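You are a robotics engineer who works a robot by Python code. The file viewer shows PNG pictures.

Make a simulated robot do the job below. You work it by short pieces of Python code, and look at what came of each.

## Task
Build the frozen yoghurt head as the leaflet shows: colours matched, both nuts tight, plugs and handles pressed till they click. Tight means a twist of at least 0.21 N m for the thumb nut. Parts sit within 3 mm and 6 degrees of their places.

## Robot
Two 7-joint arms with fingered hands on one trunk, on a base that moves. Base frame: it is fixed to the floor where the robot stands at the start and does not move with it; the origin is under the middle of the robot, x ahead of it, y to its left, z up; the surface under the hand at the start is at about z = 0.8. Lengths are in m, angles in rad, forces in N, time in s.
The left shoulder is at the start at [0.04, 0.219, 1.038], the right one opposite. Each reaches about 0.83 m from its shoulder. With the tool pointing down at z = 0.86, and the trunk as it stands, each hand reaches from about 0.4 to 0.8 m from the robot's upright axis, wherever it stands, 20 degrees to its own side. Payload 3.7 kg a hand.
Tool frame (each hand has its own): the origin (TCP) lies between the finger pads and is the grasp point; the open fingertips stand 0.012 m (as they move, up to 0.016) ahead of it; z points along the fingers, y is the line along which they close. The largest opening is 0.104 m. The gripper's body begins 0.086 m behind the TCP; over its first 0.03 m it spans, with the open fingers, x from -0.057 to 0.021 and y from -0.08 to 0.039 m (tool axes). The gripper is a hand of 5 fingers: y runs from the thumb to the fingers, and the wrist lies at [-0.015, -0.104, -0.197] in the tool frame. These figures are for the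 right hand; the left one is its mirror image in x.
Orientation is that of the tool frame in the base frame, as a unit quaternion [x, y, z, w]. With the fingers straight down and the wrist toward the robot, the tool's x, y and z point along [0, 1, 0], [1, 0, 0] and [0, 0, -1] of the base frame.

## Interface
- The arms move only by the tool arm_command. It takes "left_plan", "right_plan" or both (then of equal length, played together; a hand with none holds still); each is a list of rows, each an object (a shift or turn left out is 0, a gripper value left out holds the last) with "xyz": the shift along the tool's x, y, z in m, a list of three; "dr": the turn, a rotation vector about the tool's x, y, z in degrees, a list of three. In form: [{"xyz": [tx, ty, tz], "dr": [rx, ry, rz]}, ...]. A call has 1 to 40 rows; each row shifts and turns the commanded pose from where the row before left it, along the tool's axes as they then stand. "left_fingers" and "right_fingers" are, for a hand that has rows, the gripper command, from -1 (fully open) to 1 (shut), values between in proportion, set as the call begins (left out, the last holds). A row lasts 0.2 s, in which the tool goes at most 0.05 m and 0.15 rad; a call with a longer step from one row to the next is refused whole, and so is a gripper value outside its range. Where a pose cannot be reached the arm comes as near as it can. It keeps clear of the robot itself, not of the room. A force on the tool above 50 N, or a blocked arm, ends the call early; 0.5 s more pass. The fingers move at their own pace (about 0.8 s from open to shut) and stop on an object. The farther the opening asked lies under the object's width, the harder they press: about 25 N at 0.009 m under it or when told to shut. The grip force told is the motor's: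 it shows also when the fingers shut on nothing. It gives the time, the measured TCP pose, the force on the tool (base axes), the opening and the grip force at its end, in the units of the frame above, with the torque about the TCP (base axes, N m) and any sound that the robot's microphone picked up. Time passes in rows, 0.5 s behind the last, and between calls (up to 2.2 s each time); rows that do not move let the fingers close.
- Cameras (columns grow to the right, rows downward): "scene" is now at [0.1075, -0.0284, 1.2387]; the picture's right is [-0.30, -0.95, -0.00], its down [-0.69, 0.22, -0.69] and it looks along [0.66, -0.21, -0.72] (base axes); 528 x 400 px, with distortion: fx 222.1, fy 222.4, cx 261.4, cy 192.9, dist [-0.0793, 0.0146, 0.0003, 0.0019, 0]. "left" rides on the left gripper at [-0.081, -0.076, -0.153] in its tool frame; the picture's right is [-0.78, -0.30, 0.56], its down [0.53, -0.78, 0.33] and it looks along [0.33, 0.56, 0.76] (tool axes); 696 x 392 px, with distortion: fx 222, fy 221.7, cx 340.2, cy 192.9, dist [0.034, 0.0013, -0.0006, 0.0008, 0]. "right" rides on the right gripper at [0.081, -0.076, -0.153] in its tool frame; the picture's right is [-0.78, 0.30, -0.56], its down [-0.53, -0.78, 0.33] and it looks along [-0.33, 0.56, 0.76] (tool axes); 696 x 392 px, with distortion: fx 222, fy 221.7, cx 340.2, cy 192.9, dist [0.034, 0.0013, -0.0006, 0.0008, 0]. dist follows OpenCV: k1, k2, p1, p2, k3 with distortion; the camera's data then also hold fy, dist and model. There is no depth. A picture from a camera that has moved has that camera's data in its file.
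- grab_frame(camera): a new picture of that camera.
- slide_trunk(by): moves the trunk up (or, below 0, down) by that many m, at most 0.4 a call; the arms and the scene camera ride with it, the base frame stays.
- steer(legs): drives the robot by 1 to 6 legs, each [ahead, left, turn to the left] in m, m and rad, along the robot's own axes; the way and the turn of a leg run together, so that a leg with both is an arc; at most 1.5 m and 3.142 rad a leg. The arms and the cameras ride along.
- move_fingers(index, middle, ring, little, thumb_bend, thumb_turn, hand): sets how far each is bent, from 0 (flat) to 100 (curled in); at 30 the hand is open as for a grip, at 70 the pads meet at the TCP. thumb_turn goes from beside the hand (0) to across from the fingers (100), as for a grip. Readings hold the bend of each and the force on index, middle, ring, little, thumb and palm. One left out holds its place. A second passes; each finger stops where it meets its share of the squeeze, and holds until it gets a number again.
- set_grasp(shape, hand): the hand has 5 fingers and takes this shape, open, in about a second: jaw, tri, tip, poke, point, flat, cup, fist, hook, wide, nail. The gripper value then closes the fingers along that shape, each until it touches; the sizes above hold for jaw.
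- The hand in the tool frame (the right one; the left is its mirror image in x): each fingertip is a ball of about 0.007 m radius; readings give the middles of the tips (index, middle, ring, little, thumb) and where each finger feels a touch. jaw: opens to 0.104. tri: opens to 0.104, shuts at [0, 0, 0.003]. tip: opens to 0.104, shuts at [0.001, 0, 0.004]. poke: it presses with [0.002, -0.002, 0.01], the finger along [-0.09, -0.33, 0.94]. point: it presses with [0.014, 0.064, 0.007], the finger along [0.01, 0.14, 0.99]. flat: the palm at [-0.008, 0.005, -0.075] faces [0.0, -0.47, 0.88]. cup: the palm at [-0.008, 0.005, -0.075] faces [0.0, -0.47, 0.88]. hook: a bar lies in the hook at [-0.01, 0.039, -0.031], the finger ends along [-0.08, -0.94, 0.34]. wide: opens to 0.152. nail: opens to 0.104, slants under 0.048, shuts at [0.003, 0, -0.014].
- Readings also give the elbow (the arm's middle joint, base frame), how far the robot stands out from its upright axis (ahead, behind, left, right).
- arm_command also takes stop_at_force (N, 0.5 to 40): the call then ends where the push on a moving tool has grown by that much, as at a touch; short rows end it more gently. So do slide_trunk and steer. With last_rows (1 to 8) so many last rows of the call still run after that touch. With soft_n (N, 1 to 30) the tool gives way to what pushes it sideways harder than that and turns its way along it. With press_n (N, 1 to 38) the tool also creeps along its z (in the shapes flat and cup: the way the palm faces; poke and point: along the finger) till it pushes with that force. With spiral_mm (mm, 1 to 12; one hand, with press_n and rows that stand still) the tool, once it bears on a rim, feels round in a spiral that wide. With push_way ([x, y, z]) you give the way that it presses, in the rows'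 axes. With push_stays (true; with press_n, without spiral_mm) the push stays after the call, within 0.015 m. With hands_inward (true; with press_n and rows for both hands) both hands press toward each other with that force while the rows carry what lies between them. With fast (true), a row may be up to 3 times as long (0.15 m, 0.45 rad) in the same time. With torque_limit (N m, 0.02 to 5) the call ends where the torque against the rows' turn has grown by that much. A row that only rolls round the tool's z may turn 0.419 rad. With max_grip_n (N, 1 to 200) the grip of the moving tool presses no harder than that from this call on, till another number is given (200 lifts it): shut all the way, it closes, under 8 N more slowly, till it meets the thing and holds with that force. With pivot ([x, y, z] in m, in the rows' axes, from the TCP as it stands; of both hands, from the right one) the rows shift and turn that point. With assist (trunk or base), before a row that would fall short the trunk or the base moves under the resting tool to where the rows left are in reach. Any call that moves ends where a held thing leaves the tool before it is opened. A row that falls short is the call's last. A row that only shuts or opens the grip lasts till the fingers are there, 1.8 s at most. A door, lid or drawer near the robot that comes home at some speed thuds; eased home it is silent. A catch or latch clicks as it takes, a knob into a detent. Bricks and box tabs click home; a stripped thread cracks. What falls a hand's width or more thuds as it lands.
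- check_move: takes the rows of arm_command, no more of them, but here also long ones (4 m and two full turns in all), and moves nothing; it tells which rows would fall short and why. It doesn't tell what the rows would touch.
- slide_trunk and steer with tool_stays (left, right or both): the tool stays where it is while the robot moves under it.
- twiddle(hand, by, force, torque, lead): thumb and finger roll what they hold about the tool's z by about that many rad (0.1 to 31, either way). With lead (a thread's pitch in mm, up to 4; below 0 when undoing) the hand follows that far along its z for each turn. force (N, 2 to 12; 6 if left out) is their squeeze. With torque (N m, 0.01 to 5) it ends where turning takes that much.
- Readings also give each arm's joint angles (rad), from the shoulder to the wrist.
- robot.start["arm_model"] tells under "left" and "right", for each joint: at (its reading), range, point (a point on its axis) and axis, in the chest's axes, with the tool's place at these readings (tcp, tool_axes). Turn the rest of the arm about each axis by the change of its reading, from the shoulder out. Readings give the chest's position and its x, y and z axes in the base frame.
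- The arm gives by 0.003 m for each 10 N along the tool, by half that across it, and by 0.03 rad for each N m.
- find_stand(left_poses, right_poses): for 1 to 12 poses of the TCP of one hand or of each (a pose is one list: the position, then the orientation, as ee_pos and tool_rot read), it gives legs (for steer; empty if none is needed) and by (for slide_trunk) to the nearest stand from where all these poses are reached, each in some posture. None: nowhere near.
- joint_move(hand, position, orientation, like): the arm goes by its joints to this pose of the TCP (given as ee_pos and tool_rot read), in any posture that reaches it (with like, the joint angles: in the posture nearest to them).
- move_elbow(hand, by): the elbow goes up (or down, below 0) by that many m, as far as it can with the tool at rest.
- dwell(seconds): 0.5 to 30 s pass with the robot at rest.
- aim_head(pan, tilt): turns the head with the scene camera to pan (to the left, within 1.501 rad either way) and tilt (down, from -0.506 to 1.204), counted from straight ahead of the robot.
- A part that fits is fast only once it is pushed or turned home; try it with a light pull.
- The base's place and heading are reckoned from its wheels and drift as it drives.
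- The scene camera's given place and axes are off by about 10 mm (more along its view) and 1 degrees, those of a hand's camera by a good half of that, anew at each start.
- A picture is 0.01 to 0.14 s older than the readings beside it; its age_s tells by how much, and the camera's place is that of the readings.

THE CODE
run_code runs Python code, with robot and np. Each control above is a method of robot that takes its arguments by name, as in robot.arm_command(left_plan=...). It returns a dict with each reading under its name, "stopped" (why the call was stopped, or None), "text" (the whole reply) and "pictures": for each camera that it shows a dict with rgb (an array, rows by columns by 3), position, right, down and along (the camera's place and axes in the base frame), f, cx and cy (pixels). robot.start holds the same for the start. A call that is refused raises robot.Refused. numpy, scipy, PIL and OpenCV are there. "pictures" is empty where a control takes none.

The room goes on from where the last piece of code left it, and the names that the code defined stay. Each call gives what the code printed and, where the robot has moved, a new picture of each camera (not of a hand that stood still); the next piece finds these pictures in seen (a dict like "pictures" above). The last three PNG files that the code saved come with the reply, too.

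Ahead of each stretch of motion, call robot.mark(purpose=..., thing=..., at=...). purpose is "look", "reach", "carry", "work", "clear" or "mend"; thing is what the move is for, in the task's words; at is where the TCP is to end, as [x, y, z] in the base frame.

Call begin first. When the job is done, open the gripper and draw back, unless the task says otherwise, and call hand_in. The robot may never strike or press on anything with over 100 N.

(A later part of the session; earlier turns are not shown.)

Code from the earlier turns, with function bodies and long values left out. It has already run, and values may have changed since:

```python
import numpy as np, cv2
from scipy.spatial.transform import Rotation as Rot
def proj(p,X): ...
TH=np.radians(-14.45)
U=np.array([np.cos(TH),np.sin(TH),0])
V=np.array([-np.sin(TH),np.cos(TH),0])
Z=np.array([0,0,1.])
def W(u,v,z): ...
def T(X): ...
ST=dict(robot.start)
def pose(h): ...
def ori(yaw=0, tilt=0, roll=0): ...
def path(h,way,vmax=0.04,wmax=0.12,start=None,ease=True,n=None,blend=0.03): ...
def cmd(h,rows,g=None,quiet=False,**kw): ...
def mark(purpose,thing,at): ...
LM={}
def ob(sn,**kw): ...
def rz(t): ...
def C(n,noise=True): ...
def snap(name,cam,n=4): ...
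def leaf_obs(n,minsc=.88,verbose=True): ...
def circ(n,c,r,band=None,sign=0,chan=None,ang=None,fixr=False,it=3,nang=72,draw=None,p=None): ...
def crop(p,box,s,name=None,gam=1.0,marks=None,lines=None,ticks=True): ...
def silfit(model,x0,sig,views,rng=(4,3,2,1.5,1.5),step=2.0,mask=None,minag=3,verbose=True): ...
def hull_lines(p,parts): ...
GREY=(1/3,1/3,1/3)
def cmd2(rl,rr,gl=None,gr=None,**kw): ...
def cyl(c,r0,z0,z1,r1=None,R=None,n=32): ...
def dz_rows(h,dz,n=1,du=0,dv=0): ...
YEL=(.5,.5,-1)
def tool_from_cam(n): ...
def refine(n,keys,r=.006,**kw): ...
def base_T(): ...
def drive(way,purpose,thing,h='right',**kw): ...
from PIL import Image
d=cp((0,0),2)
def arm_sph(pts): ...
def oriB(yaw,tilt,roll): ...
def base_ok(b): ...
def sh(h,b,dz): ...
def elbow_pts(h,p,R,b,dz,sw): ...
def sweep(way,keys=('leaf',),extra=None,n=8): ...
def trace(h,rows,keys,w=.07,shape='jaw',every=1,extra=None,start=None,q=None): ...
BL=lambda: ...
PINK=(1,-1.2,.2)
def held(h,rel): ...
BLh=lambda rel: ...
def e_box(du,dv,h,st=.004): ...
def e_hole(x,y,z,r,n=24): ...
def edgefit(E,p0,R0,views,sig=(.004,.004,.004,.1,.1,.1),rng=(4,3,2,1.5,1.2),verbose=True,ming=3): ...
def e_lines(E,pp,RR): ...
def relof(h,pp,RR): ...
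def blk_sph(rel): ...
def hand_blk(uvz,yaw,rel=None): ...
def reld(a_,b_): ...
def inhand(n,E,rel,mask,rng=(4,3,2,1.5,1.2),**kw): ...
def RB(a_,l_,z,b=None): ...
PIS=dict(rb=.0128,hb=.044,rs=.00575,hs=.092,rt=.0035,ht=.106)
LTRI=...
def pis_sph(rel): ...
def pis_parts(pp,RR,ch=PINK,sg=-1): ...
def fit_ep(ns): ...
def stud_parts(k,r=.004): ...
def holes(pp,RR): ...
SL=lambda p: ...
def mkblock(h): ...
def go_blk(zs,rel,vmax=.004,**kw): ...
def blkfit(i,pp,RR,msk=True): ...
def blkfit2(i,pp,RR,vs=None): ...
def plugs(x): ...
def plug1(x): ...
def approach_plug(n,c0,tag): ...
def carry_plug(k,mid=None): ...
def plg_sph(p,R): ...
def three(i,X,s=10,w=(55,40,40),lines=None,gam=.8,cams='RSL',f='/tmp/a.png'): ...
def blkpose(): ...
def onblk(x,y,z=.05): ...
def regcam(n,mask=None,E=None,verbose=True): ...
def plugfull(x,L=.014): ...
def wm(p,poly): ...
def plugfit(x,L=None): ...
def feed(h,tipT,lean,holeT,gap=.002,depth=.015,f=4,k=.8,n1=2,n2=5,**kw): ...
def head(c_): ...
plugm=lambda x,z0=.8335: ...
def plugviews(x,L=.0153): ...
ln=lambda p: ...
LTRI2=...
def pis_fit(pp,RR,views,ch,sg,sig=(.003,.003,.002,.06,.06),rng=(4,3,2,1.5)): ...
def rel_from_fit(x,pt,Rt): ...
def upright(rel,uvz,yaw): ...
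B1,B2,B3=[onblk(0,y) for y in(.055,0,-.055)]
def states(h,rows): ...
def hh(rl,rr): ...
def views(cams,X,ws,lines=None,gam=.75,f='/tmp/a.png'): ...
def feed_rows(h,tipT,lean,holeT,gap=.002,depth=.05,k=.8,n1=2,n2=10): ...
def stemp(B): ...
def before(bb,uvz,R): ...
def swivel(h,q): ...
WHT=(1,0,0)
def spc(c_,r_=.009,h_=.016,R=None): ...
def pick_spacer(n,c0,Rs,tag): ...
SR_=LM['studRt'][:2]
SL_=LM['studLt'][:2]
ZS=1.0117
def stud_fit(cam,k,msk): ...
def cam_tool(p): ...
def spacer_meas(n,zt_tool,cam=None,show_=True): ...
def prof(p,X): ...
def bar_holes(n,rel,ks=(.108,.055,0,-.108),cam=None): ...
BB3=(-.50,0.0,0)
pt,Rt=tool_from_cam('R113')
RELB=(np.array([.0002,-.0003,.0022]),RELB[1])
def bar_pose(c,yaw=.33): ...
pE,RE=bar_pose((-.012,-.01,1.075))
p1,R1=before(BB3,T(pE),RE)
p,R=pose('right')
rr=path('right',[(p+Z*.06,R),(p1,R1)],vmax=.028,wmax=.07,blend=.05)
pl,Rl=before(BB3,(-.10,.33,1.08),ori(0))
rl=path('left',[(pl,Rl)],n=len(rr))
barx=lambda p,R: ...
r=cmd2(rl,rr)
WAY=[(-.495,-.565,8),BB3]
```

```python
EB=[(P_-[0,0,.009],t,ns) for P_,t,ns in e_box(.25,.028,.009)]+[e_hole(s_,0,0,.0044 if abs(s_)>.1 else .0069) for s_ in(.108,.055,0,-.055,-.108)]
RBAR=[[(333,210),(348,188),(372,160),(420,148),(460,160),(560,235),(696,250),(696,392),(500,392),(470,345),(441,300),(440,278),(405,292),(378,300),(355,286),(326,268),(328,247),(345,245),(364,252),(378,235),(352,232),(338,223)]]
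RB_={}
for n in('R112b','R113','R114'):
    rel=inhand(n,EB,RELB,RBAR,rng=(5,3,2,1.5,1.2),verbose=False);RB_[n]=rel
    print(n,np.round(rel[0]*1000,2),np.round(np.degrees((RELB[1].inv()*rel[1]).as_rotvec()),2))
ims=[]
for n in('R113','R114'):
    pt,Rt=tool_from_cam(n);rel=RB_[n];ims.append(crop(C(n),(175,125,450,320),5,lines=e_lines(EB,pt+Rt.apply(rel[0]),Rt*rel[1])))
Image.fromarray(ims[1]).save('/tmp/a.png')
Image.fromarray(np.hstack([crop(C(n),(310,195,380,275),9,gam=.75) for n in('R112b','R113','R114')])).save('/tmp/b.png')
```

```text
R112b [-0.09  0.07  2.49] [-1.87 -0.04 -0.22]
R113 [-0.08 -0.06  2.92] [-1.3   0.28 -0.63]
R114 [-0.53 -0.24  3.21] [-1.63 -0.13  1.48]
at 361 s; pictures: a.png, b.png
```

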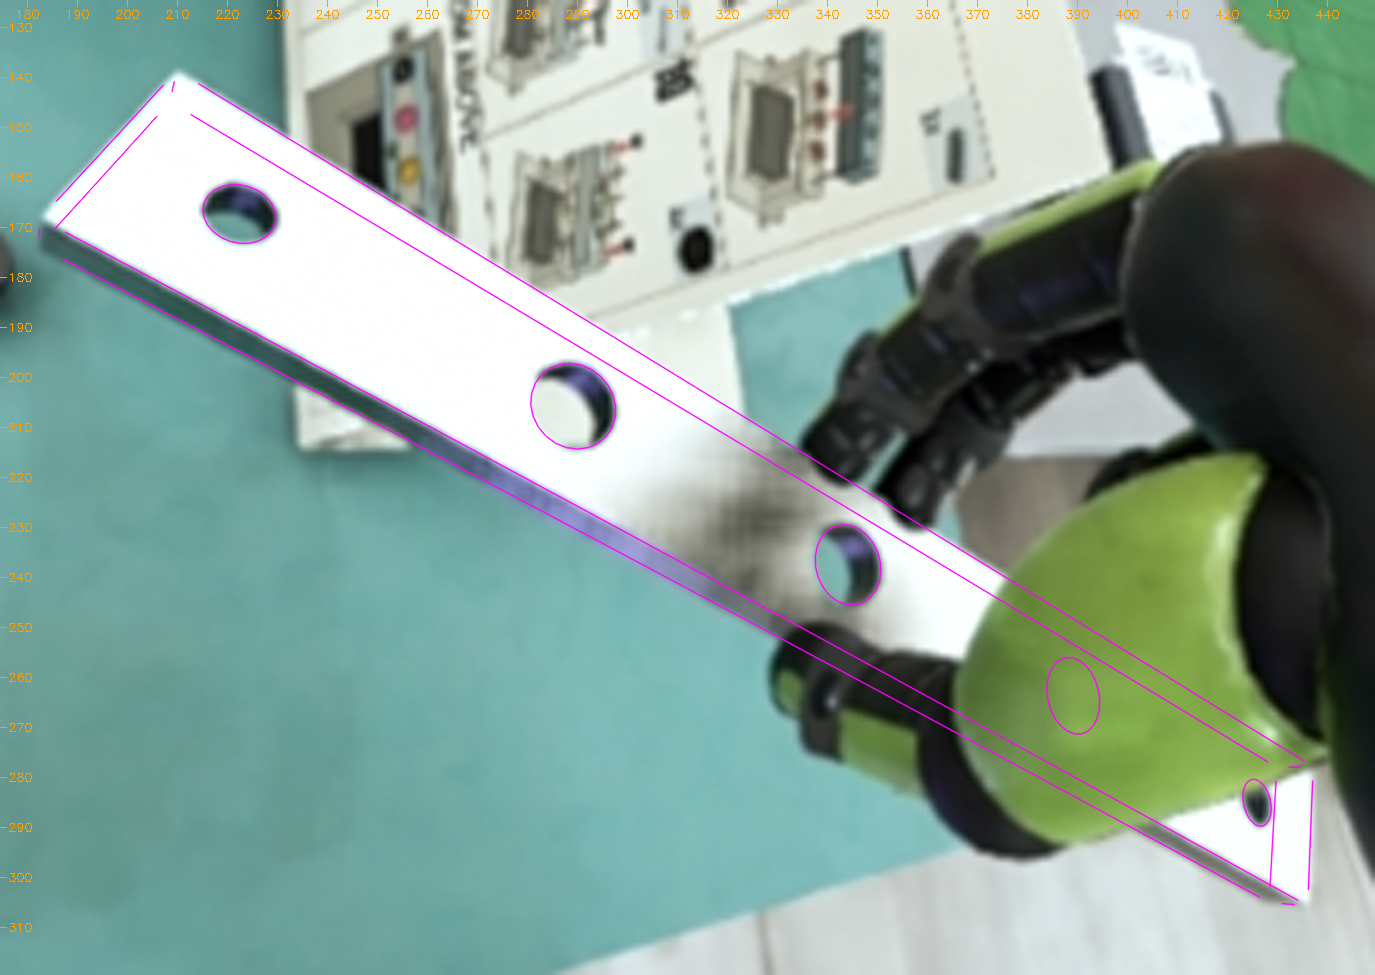

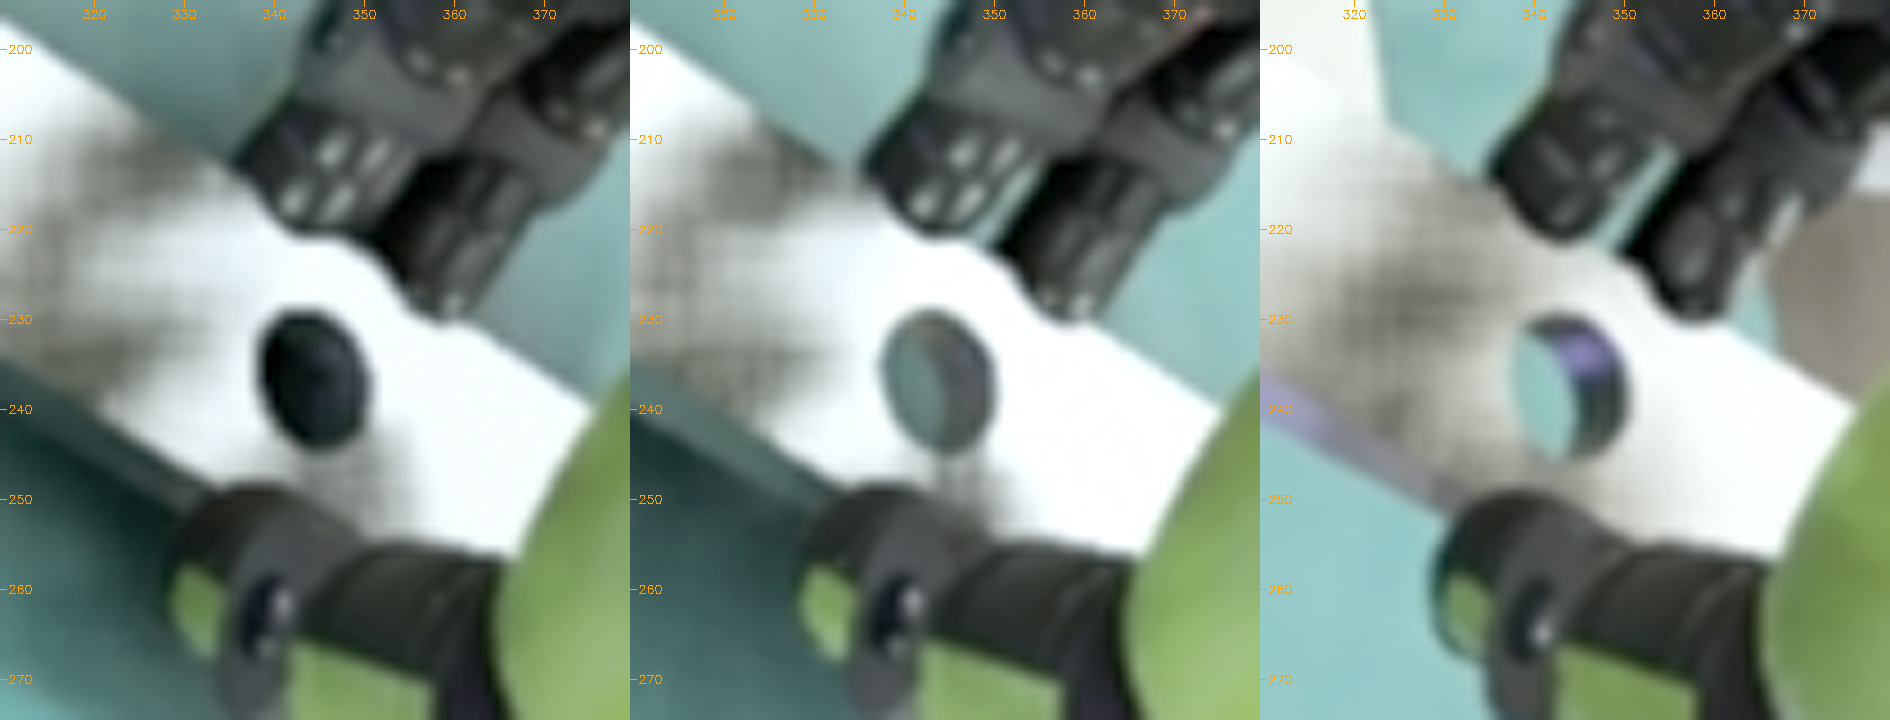

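```python
r=drive(WAY,'carry','bar')
print(ST['right_fingertips'],r.get('right_touch'))
snap('L115','left');snap('S115','scene');snap('R115','right')
rel=inhand('R115',EB,RB_['R114'],RBAR,rng=(5,3,2,1.5,1.2),verbose=False);RB_['R115']=rel
print(np.round(rel[0]*1000,2),np.round(np.degrees((RELB[1].inv()*rel[1]).as_rotvec()),2))
Image.fromarray(cv2.resize(C('S115')['rgb'],None,fx=2,fy=2,interpolation=cv2.INTER_CUBIC)).save('/tmp/b.png')
```

```text
[[-0.157  0.454 -0.857]
 [ 0.034  0.564 -0.14 ]]
left T [-0.0941  0.3121  1.0793] F [0.5, 0.1, -0.5] M [-0.02, -0.01, 0.03] w 0.0325 gf 0.0 ff [0.0, 0.0, 0.0, 0.0, 0.0, 0.0]
right T [-0.0039 -0.0296  1.0788] F [-1.1, 0.0, -5.0] M [0.02, 0.0, 0.02] w 0.0212 gf 18.0 ff [7.9, 8.1, 0.1, 0.0, 15.8, 0.0]
stopped: None | time: 367.6
base [-0.491  -0.0258] 0.42260962622573495 [0.545, 0.407, 0.563, 0.356]
[[0.0078, 0.0184, 0.0043], [-0.0082, 0.0177, 0.0035], [-0.0261, -0.0042, -0.0655], [-0.0372, -0.0062, -0.0708], [-0.0013, -0.0189, 0.004]] [[0.0076, 0.0138, 0.005], [-0.0093, 0.0137, 0.0038], None, None, [-0.0002, -0.0132, 0.0032]]
[-0.43 -0.24  3.57] [-2.1   0.24  0.46]
at 368 s; pictures: scene, right, left, b.png
```

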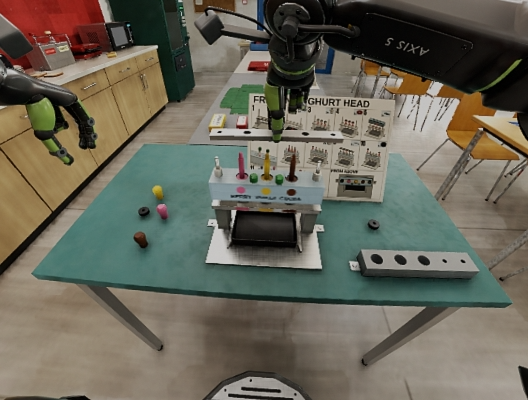

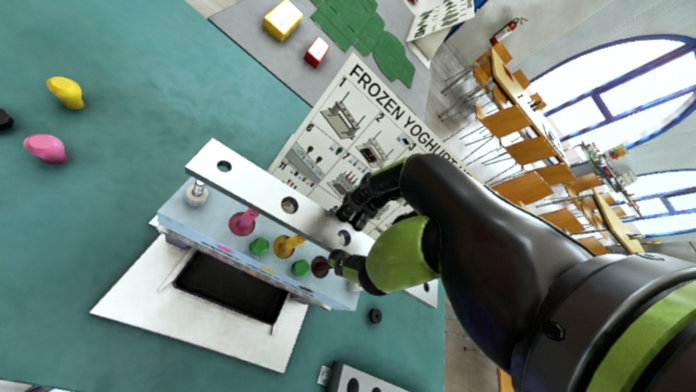

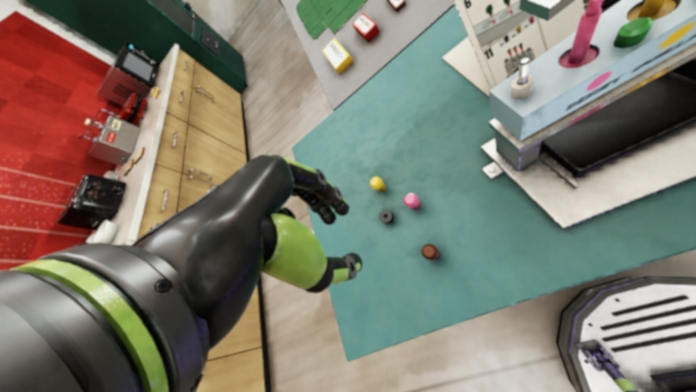

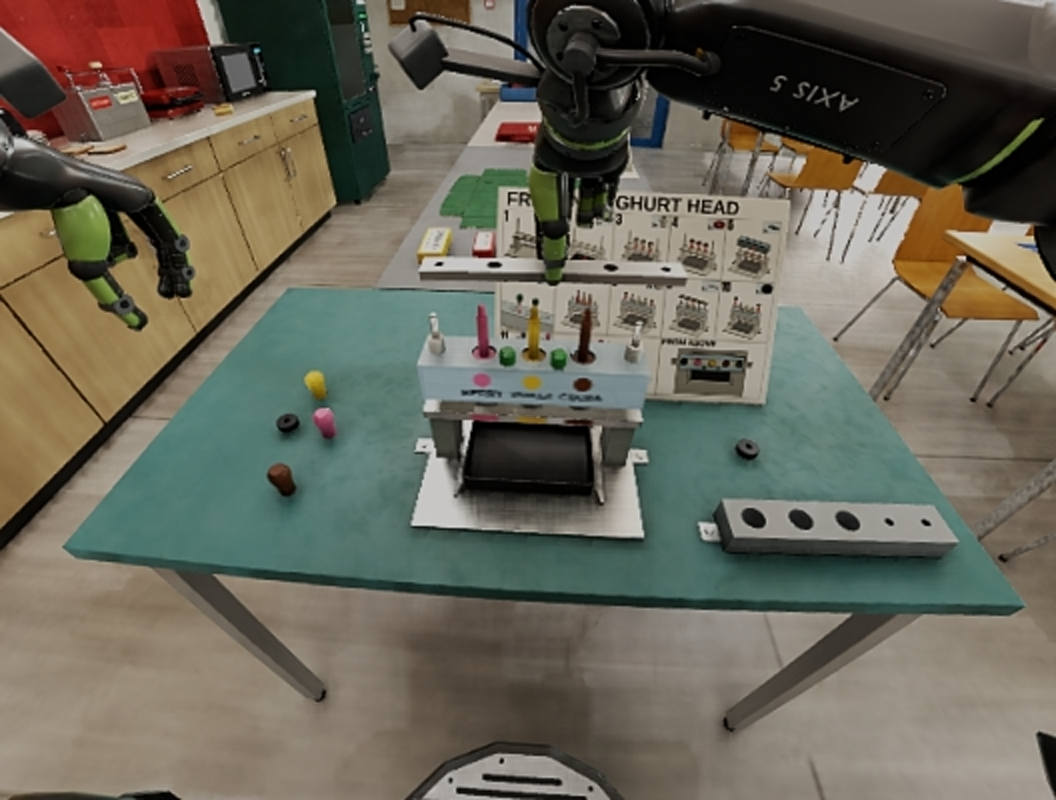

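```python
ob('S115',baseFL=d(411,525),baseFR=d(645,537),leafTL=d(499,186),leafBR=d(766,403),nutR=d(748,446))
ob('R115',baseFL=(90.5,312.5),baseFR=(286,372),leafTL=(356.5,52))
ob('L115',baseFL=(564,226))
fit_ep(['S115','R115','L115'])
for n in('S115','R115'): leaf_obs(n)
fit_ep(['S115','R115','L115'])
b=base_T();print(b[:2],np.degrees(b[2]),T(pose('right')[0]))
print(B1,B2,B3,SL_,SR_,LM['studRb'],LM['studLb'])
```

```text
epoch [ 0.4746 -0.0612 -0.2638] rms 0.8070815670500404 [('R115', 'baseFR', array([-1.9,  0.1])), ('R115', 'leafTL', array([-2.2, -0. ]))]
S115 leaflet patches 11
R115 leaflet patches 10
epoch [ 0.4743 -0.0605 -0.2618] rms 0.5647122017315152 [('R115', 'baseFR', array([-2.1,  0.3])), ('R115', 'leafTL', array([-2.9, -0.4]))]
[-0.4948 -0.0071] 0.27745748000285003 [-0.0077 -0.0122  1.0788]
[-0.0042  0.0568  0.9661] [-0.0039  0.0018  0.9661] [-0.0036 -0.0532  0.9661] [-0.0041  0.1091] [-0.0031 -0.1067] [-0.0032 -0.1069  0.8979] [-0.004   0.1088  0.8978]
at 368 s; pictures: none, as the robot has not moved
```

```python
print(PIS,PINK,YEL,WHT,GREY)
BARM=[[(182,168),(211,136),(440,277),(438,308),(183,178)]]
CM={}
for n,m in(('L107',LTRI2),('L108',LTRI2),('L109',LTRI2),('L115',LTRI),('R115',RBAR+BARM),('S109',None),('S115',None),('S107',None)):
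    refine(n,[]) if n not in('L115',) else None
    c_=regcam(n,m);CM[n]=c_
for n in('L107','L108','L109','L115'): CM[n].pop('mask',None)
def stem(x,ch,sg):
    Rr=Rot.from_rotvec([x[2],x[3],0]);c_=(x[0],x[1],1.0096)
    return [(cyl(c_,.00575,-.036,0,R=Rr),ch,sg),(cyl(c_,.0035,0,.014,R=Rr),ch,sg)]
STEM={}
for k,B_,ch,sg in(('pink',B1,PINK,-1),('yel',B2,YEL,-1),('brown',B3,GREY,1)):
    vs=[CM[n] for n in('L107','L108','L109','R115','S109','S115','S107')]+([CM['L115']] if k=='pink' else [])
    x=silfit(lambda x:stem(x,ch,sg),[B_[0],B_[1],0,0],[.002,.002,.03,.03],vs,rng=(3,2,1.5,1.2),step=1.5);STEM[k]=x
    print(k,'off from bore axis mm',np.round((x[:2]-B_[:2])*1000,2),'lean',np.round(np.degrees(x[2:]),2))
ln=lambda p:sum([hull_lines(p,stem(STEM[k],None,0)) for k in STEM],[])
Image.fromarray(crop(CM['L108'],(340,25,560,235),6,lines=ln(CM['L108']))).save('/tmp/a.png')
Image.fromarray(crop(CM['R115'],(170,160,350,290),8,lines=ln(CM['R115']))).save('/tmp/b.png')
```

```text
{'rb': 0.0128, 'hb': 0.044, 'rs': 0.00575, 'hs': 0.092, 'rt': 0.0035, 'ht': 0.106} (1, -1.2, 0.2) (0.5, 0.5, -1) (1, 0, 0) (0.3333333333333333, 0.3333333333333333, 0.3333333333333333)
L107 refined on 13 [-0.3  0.2  0.2 -0.7  0.1  0.6]
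L107 shift [ 0.4 -0.4 -0.1] rot [-0.1  -0.02  0.23]
L108 refined on 7 [-0.1  0.3  0.1 -0.5  0.1  0.6]
L108 shift [ 0.6 -0.5  0.1] rot [-0.01  0.12  0.27]
L109 refined on 13 [ 0.5  0.4 -0.2  0.4 -0.3  1. ]
L109 shift [ 0.8 -0.2 -0.2] rot [-0.11  0.06  0.12]
L115 shift [ 0.5 -1.7  0.9] rot [-0.07 -0.04  0.09]
R115 refined on 13 [-0.1  0.4  0.9  0.2 -0.2 -1. ]
R115 shift [ 0.9 -0.7 -0.2] rot [-0.03 -0.12  0.28]
S109 refined on 20 [ 0.1 -0.1 -0.1 -0.2  0.1 -0.3]
S109 shift [ 0.1 -0.2  0.1] rot [-0.03  0.05  0.04]
S115 refined on 16 [ 0.5 -0.2 -0.2 -0.4 -0.2 -0.4]
S115 shift [-0.  -0.3  0.3] rot [-0.03  0.06  0.03]
S107 refined on 27 [ 0.1 -0.   0.   0.5 -0.  -0.4]
S107 shift [ 0.  -0.4 -0. ] rot [-0.11  0.05  0.12]
fit [-0.0032  0.0571 -0.0078  0.0122] 
  sd [0.0001 0.     0.0028 0.0036] pts 315 inl 259
pink off from bore axis mm [1.02 0.27] lean [-0.45  0.7 ]
fit [-0.0027  0.0018 -0.007  -0.0065] 
  sd [0.0001 0.     0.0026 0.0043] pts 259 inl 229
yel off from bore axis mm [1.18 0.04] lean [-0.4  -0.37]
fit [-0.0024 -0.0529  0.0108  0.0106] 
  sd [0.0001 0.0001 0.0043 0.0048] pts 253 inl 194
brown off from bore axis mm [1.18 0.31] lean [0.62 0.61]
at 368 s; pictures: a.png, b.png
```

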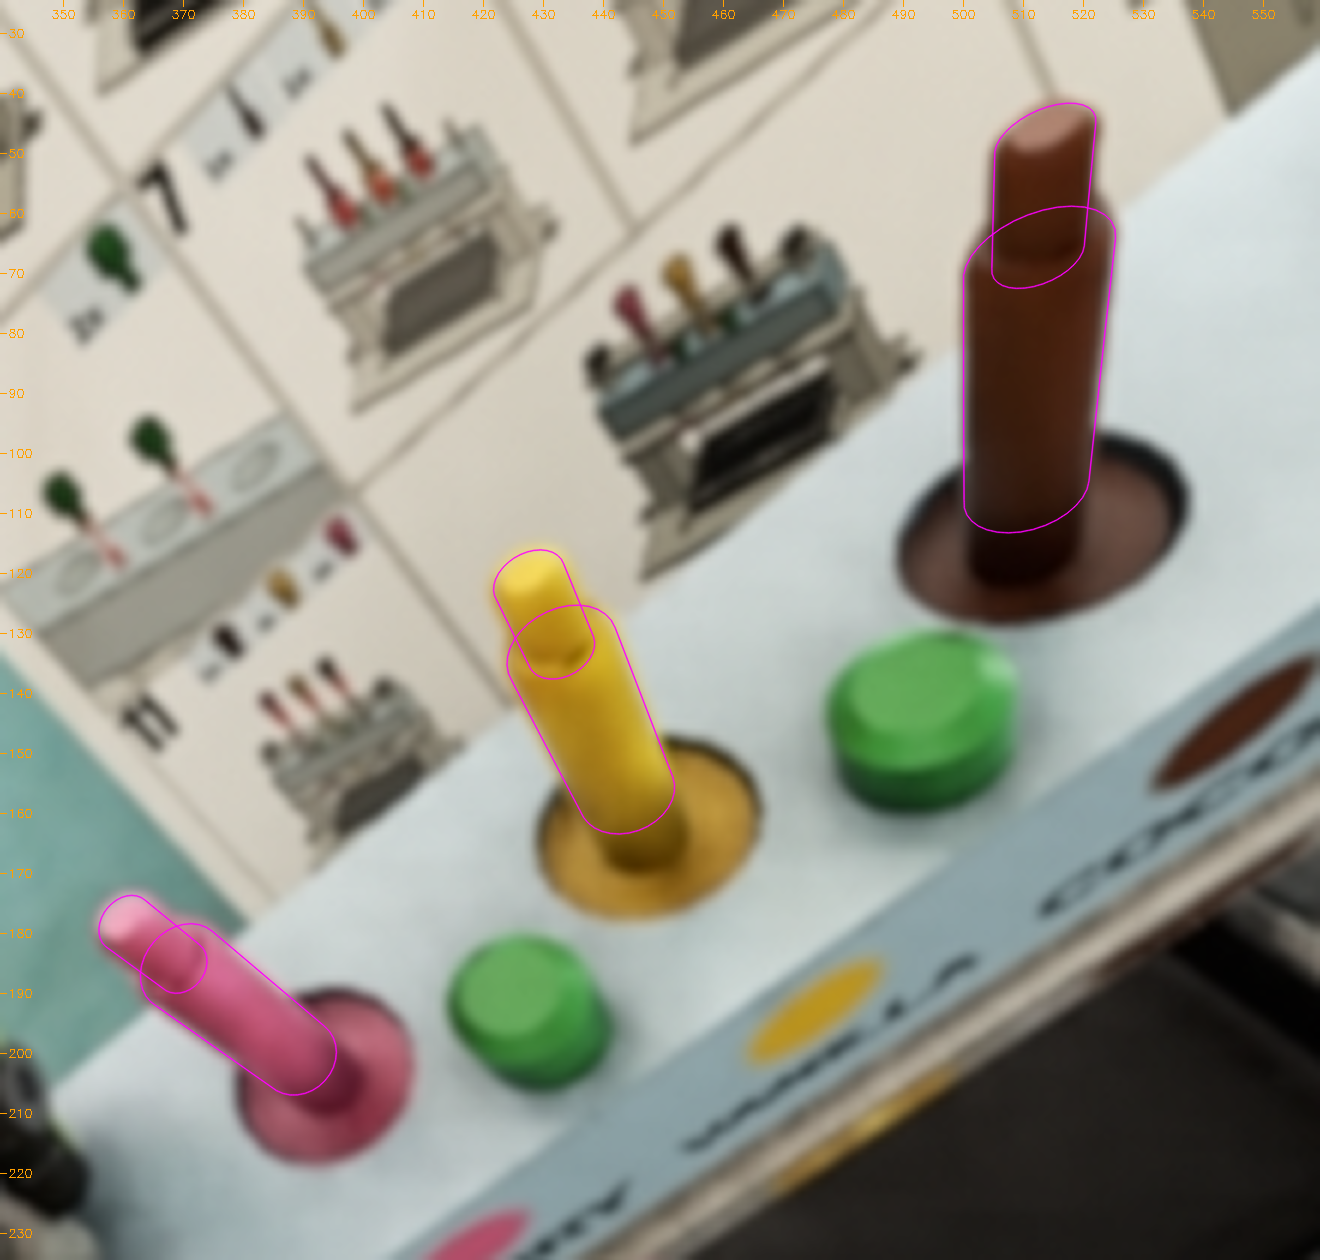

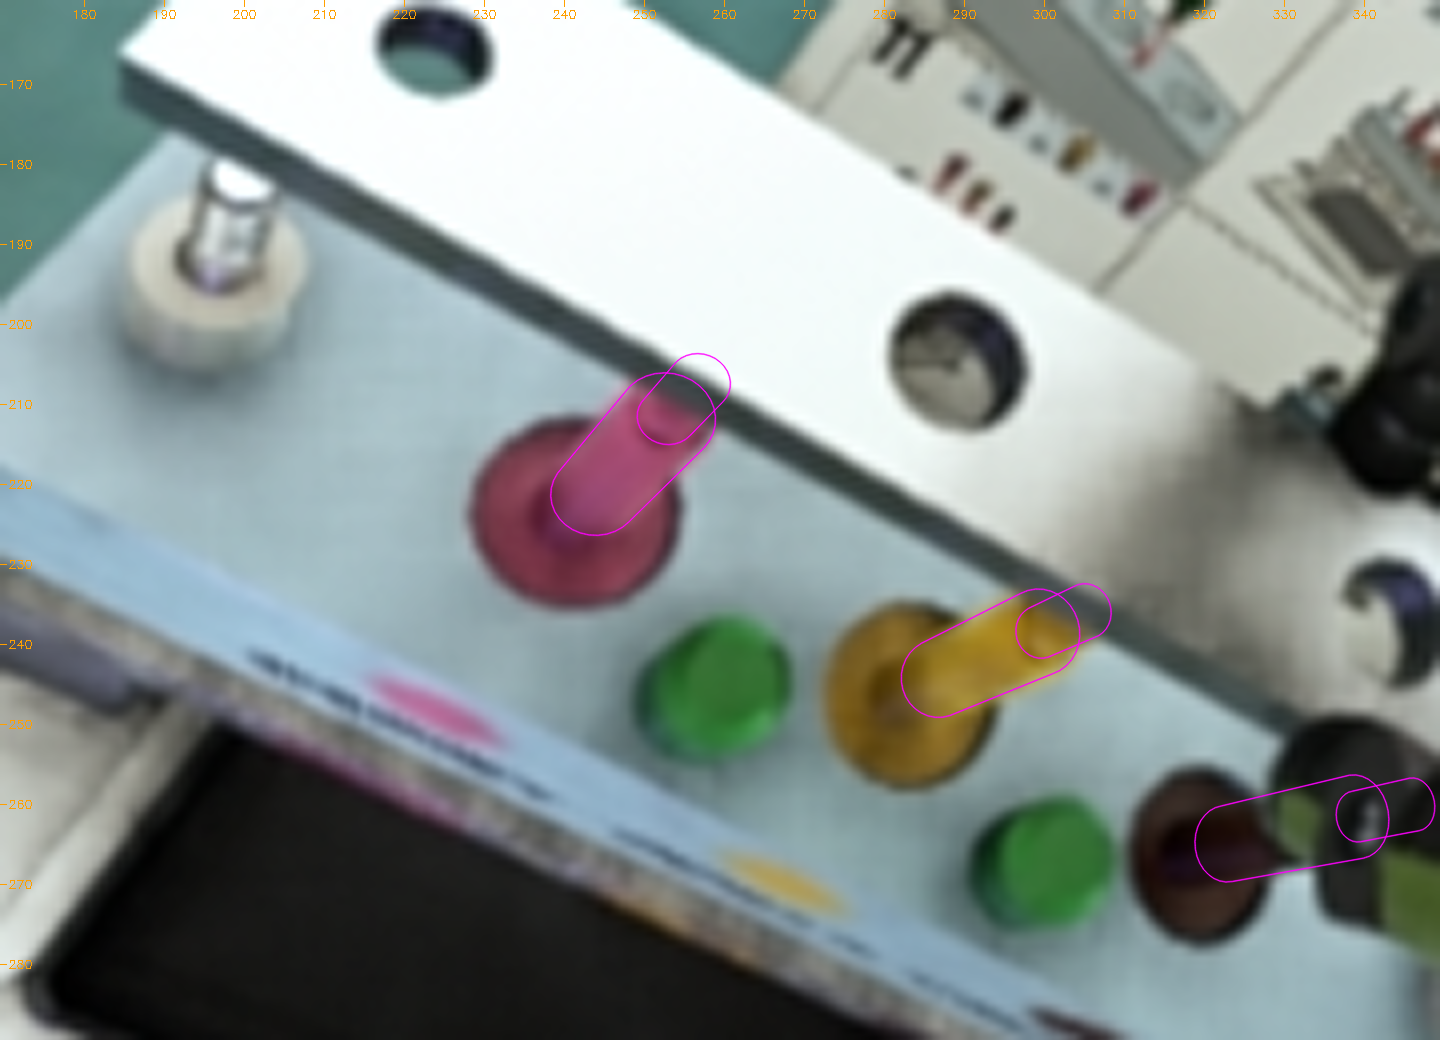

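```python
def bar_fit(i,rel,cams='RSL',smask=None,reg=True,show_=True):
    cr=regcam('R%d'%i,RBAR+BARM) if reg else C('R%d'%i);cr=wm(cr,RBAR)
    pt,Rt=cam_tool(cr);p0,R0=pt+Rt.apply(rel[0]),Rt*rel[1]
    a_=edgefit(EB,p0,R0,[cr],rng=(4,3,2,1.5,1.2));vs=[cr]
    if 'S' in cams:
        cs=regcam('S%d'%i);uv=proj(cs,a_[0]);cs=wm(cs,[[(uv[0]-8,uv[1]-60),(uv[0]+22,uv[1]-60),(uv[0]+10,uv[1]-3),(uv[0]+6,uv[1]+9),(uv[0]-7,uv[1]+9)]]);vs.append(cs)
    if 'L' in cams: cl=regcam('L%d'%i,LTRI);vs.append(cl)
    b_=edgefit(EB,a_[0],a_[1],vs,rng=(2.5,2,1.5,1.2))
    for nm,(pp,RR) in(('R',a_),('all',b_)):
        print(nm,'bottom of holes L',np.round(T(pp+RR.apply([.1078,0,-.009])),4),'mid',np.round(T(pp+RR.apply([0,0,-.009])),4),'R',np.round(T(pp+RR.apply([-.1078,0,-.009])),4),'normal',np.round(np.degrees(rz(-TH)@RR.apply(Z))[:2],2))
    return a_,b_,vs
a_,b_,vs=bar_fit(115,RB_['R115'])
ln=e_lines(EB,*b_)
Image.fromarray(crop(vs[1],(200,115,355,200),10,lines=ln)).save('/tmp/a.png')
Image.fromarray(crop(vs[2],(480,0,680,110),8,lines=ln+hull_lines(vs[2],[(cyl((SL_[0],SL_[1],0),.004,.983,ZS),)]))).save('/tmp/b.png')
```

```text
R115 shift [ 0.9 -0.7 -0.2] rot [-0.03 -0.12  0.28]
pos [-0.0072 -0.0135  1.0738] rot(u,v,z) deg [-1.82 -1.63 91.75] sd [0.07 0.05 0.12] [0.12 0.35 0.05] pts 206 inl 204
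S115 shift [-0.  -0.3  0.3] rot [-0.03  0.06  0.03]
L115 shift [ 0.5 -1.7  0.9] rot [-0.07 -0.04  0.09]
pos [-0.0071 -0.0135  1.0735] rot(u,v,z) deg [-2.22 -1.88 91.69] sd [0.05 0.05 0.06] [0.06 0.24 0.03] pts 489 inl 478
R bottom of holes L [-0.0101  0.0942  1.0645] mid [-0.0068 -0.0135  1.0648] R [-0.0035 -0.1213  1.0651] normal [-2.19  0.09]
all bottom of holes L [-0.0098  0.0943  1.0641] mid [-0.0067 -0.0135  1.0646] R [-0.0035 -0.1212  1.065 ] normal [-2.6   0.17]
at 368 s; pictures: a.png, b.png
```

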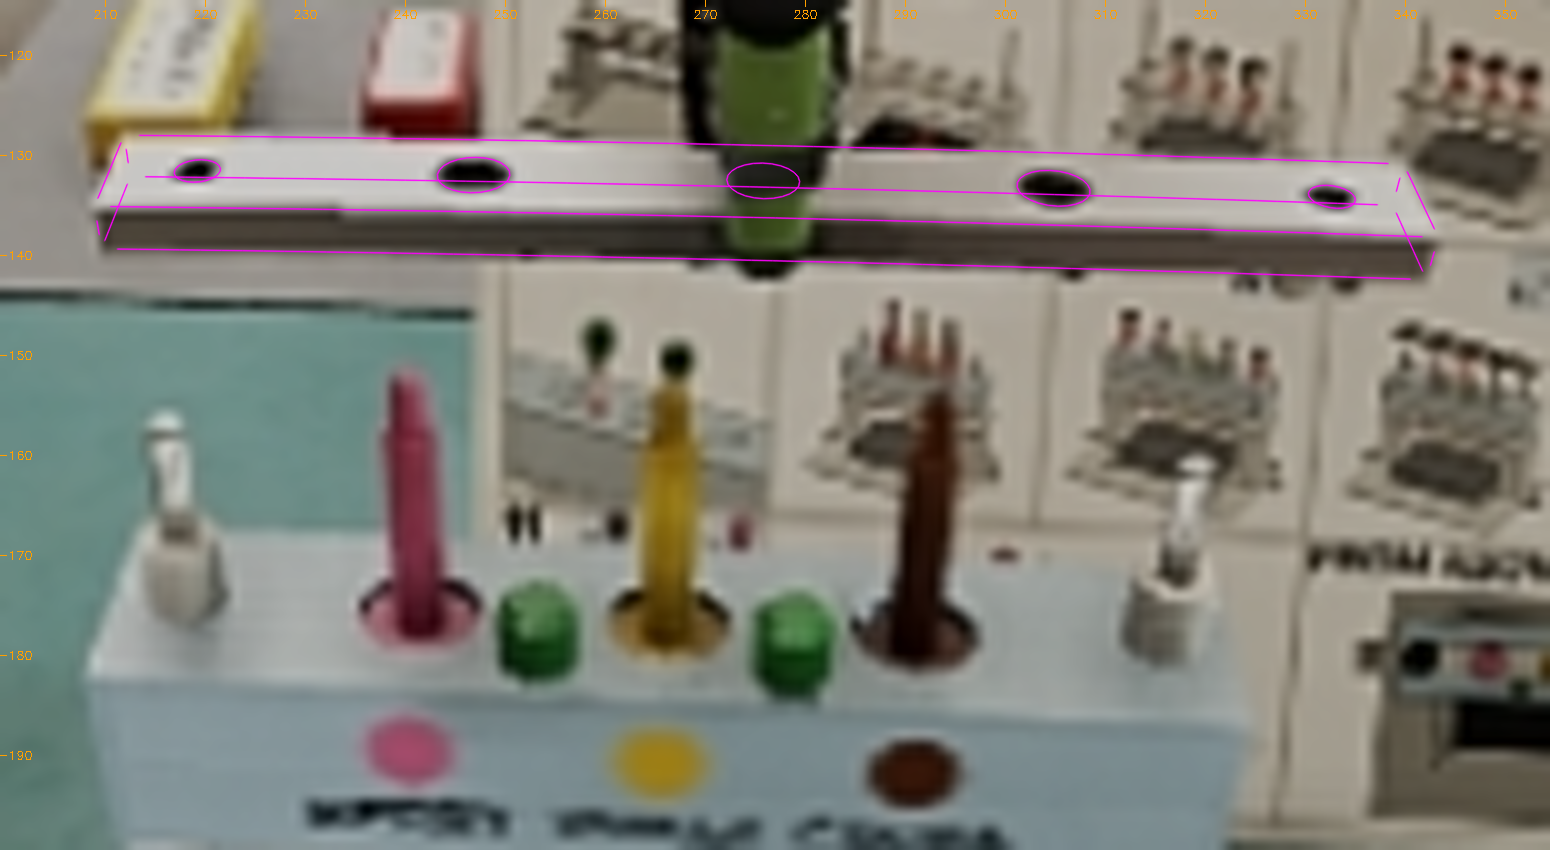

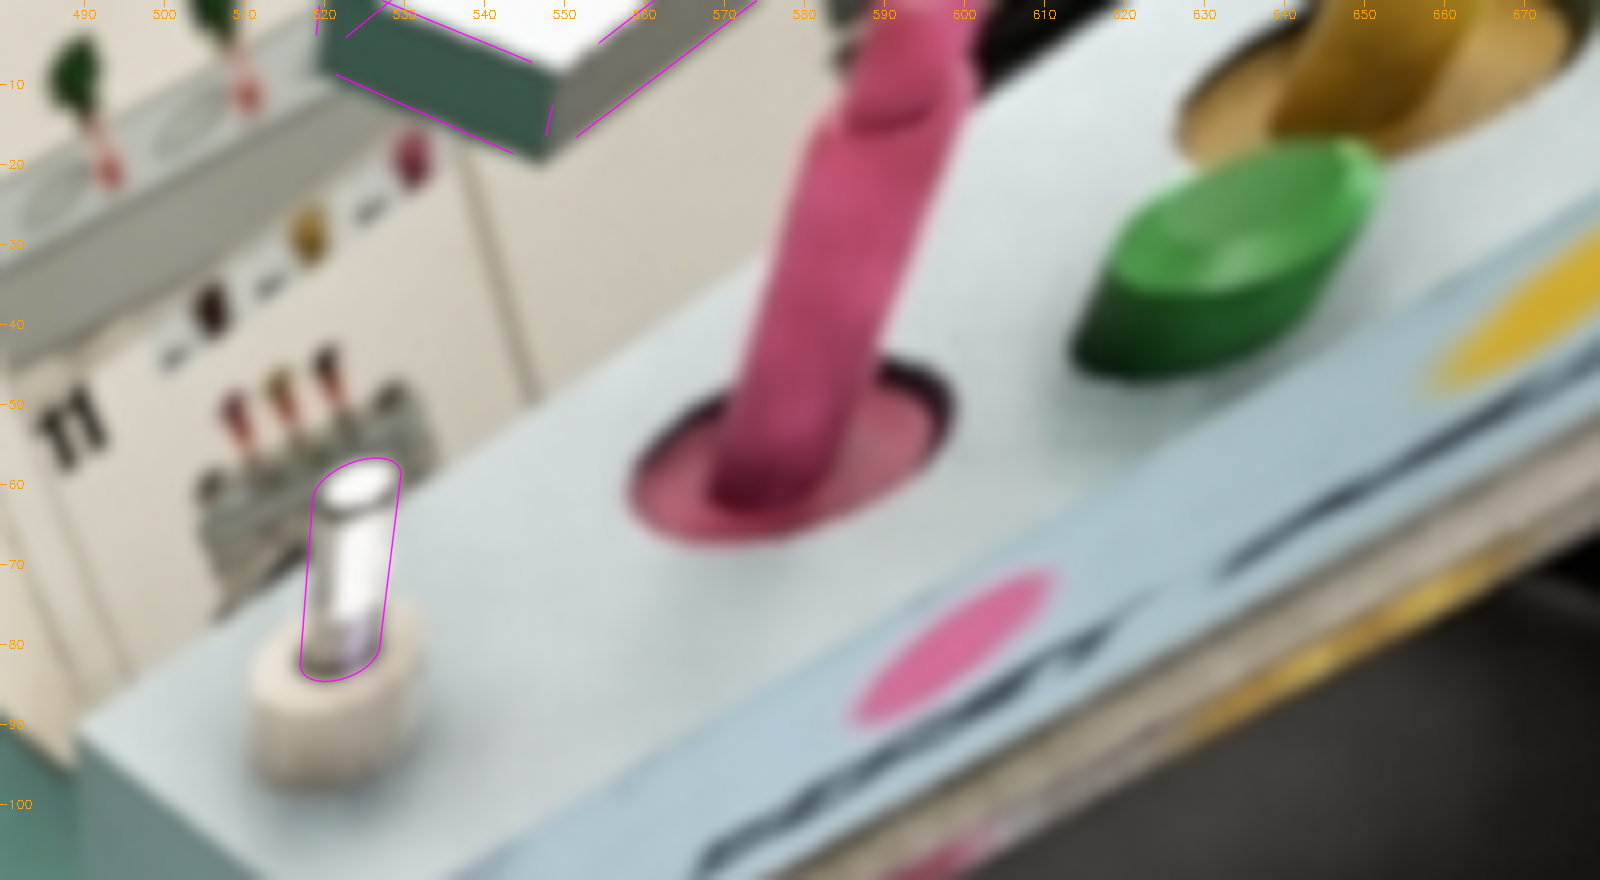

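```python
def bar_delta(fit,z,du=.0002,roll_keep=-1.2):
    pp,RR=fit;Rt=Rot.from_euler('z',TH)*Rot.from_euler('y',np.radians(roll_keep))*Rot.from_euler('z',np.radians(90.27))
    D=Rt*RR.inv();mid=pp+RR.apply([0,0,-.009]);tgt=W((SL_[0]+SR_[0])/2+du,(SL_[1]+SR_[1])/2,z)
    p,R=pose('right');print('shift',np.round((T(tgt)-T(mid))*1000,1),'turn',np.round(np.degrees(rz(-TH)@D.as_rotvec()),2))
    return tgt+D.apply(p-mid),D*R
w1=bar_delta(b_,1.031)
rows=path('right',[w1],n=4)+path('right',[(w1[0]-Z*.0145,w1[1])],n=3,start=w1,ease=False)
mark('carry','bar',w1[0]-Z*.048)
r=cmd('right',rows,stop_at_force=3.5)
for c_,n in(('right','R'),('left','L'),('scene','S')): snap(n+'116',c_)
for n in('R116','S116'): refine(n,[])
a_,b_,vs=bar_fit(116,RB_['R115'])
ln=e_lines(EB,*b_)
Image.fromarray(crop(vs[1],(200,135,335,200),12)).save('/tmp/a.png')
Image.fromarray(np.hstack([crop(vs[2],(480,0,620,110),6),crop(vs[0],(180,135,320,245),6)])).save('/tmp/b.png')
```

```text
shift [  3.2  14.7 -33.6] turn [ 0.22  1.4  -1.43]
right T [-0.0047  0.0031  1.03  ] F [0.1, -0.1, -3.9] M [-0.03, -0.06, 0.0] w 0.0211 gf 17.9 ff [7.7, 8.0, 0.1, 0.1, 15.4, 0.1]
stopped: None | time: 370.0 | right joints allow a turn about the tool's z of: [1.396, -1.047]
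R116 refined on 12 [ 0.8 -0.1 -1.5  0.5  0.5  0.5]
S116 refined on 13 [ 0.1 -0.2  0.1 -0.4 -0.3 -0.3]
R116 shift [ 0.7 -0.3 -0.2] rot [-0.01 -0.09  0.22]
pos [-0.0034  0.0007  1.026 ] rot(u,v,z) deg [-1.11 -1.46 90.48] sd [0.07 0.05 0.12] [0.13 0.36 0.04] pts 204 inl 201
S116 shift [ 0.2 -0.4  0. ] rot [0.02 0.06 0.  ]
L116 shift [ 1.6 -2.3  0.3] rot [-0.08 -0.08  0.11]
pos [-0.0033  0.0007  1.0256] rot(u,v,z) deg [-1.38 -1.63 90.41] sd [0.05 0.05 0.07] [0.07 0.23 0.03] pts 568 inl 525
R bottom of holes L [-0.0041  0.1085  1.0174] mid [-0.0032  0.0007  1.017 ] R [-0.0022 -0.1071  1.0166] normal [-1.64 -0.23]
all bottom of holes L [-0.0038  0.1085  1.0169] mid [-0.003   0.0007  1.0166] R [-0.0022 -0.1071  1.0164] normal [-1.91 -0.17]
at 370 s; pictures: scene, right, a.png, b.png
```

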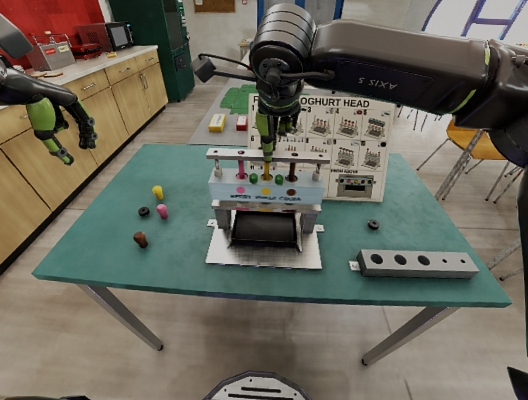

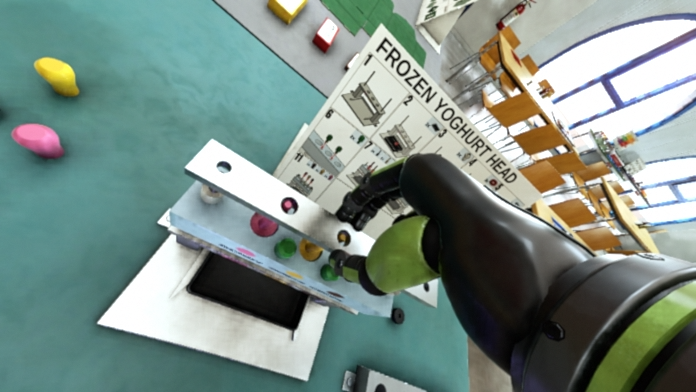

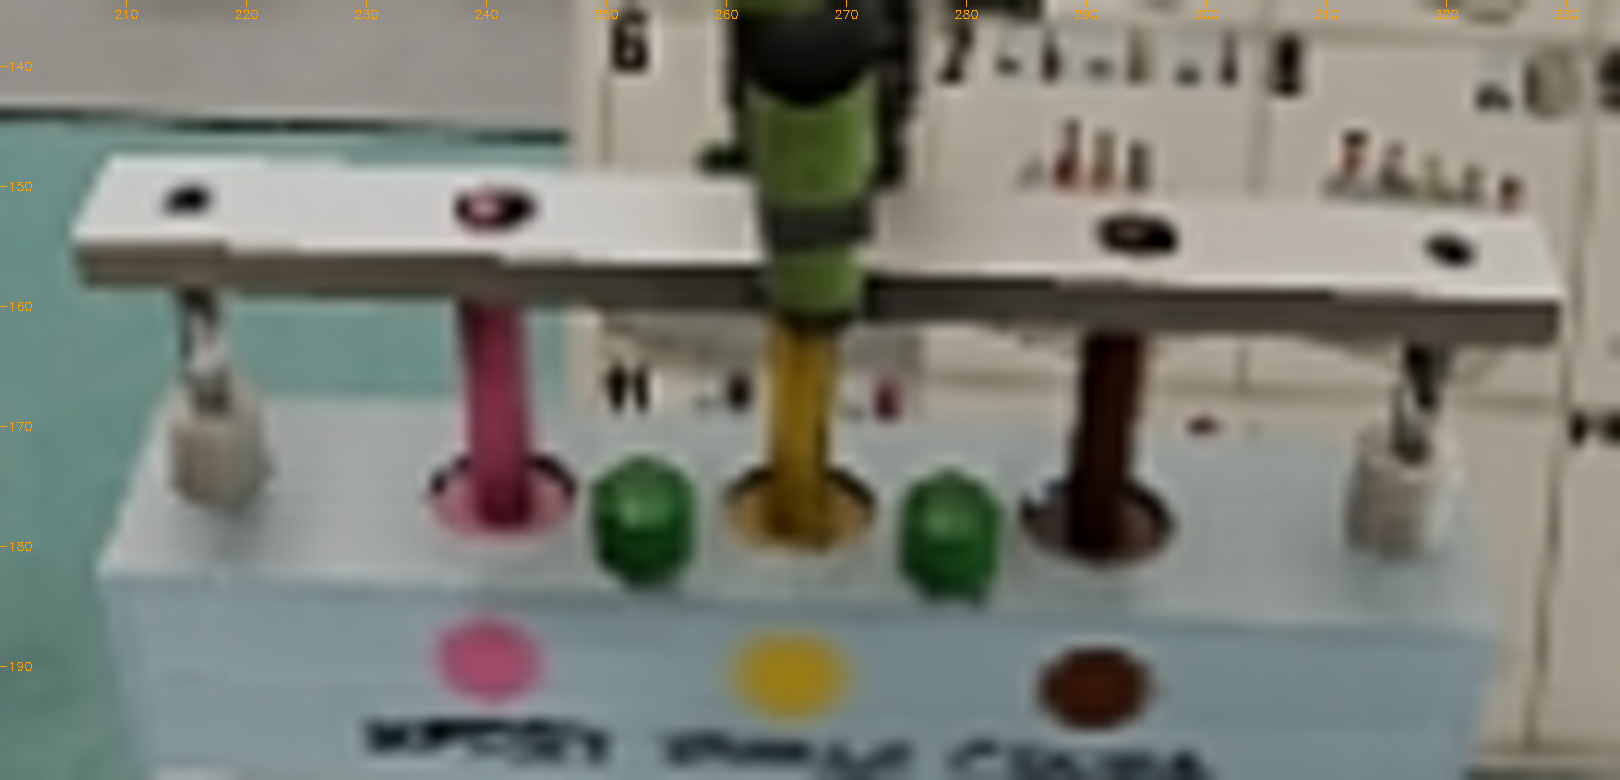

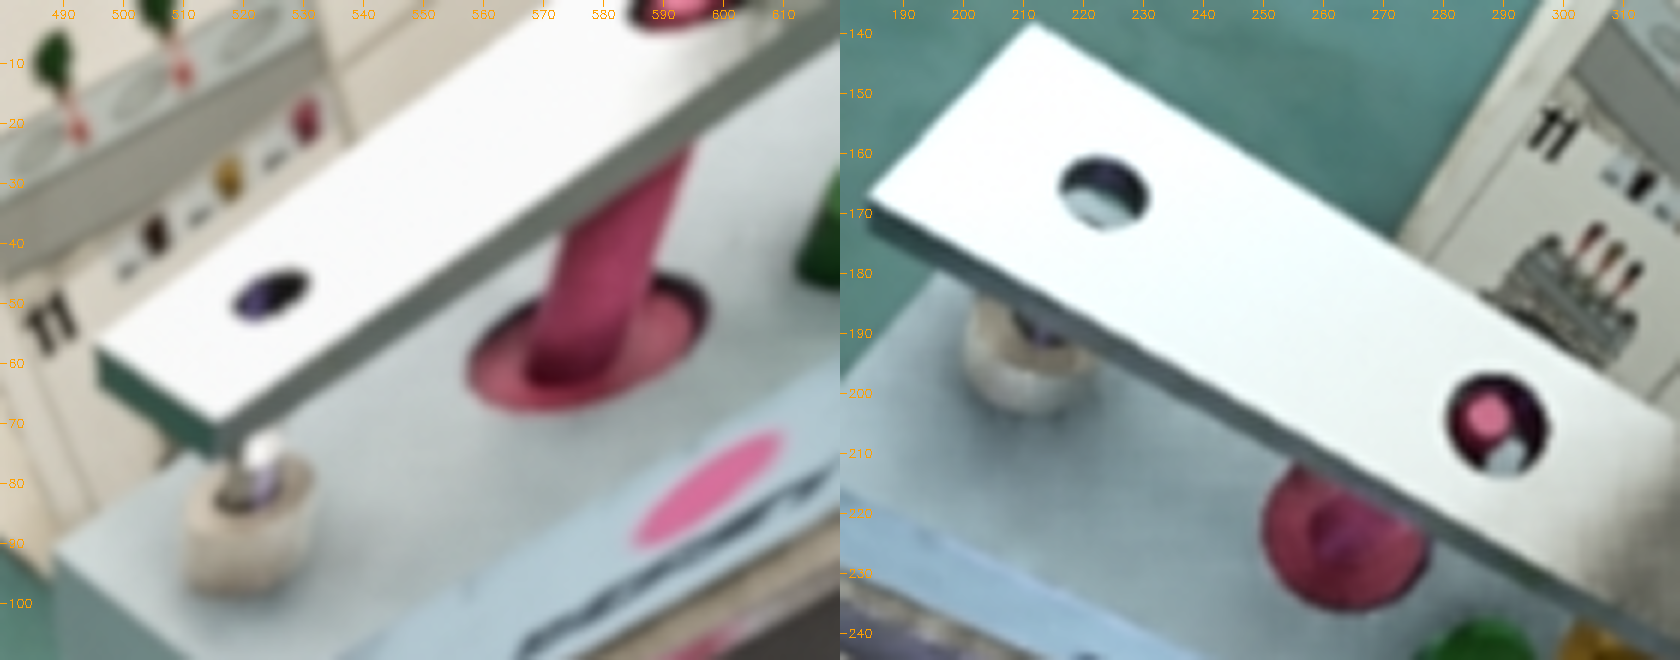

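```python
p,R=pose('right');z_start=p[2]
D=Rot.from_euler('z',np.radians(-.15))*Rot.from_rotvec(-U*np.radians(.17))
w1=(p-U*.0004+V*.0005-Z*.002,D*R)
rows=path('right',[w1],n=1,ease=False)+path('right',[(w1[0]-Z*.0345,w1[1])],n=9,start=w1,ease=False)
r=cmd('right',rows,stop_at_force=3.5)
print('went down',(z_start-pose('right')[0][2])*1000)
for c_,n in(('right','R'),('left','L'),('scene','S')): snap(n+'117',c_)
Image.fromarray(crop(C('S117'),(200,135,335,200),12)).save('/tmp/a.png')
Image.fromarray(np.hstack([crop(C('L117'),(480,10,620,120),6),crop(C('R117'),(180,135,320,245),6)])).save('/tmp/b.png')
```

```text
right T [-0.0049  0.0032  1.0062] F [-0.4, 0.4, 2.0] M [0.04, -0.06, 0.03] w 0.0123 gf 17.6 ff [10.5, 4.6, 0.1, 0.0, 9.9, 0.0]
stopped: stopped in row 10 (right hand): the force on the tool changed by as much as was asked; the commanded pose now lies on the row's line, as far along as the tool got | time: 372.4 | right joints allow a turn about the tool's z of: [1.571, -1.047] | stopped in row 10 (right hand): the force on the tool changed by as much as was asked; the commanded pose now lies on the row's line, as far along as the tool got
went down 23.800000000000043
at 372 s; pictures: scene, right, a.png, b.png
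```

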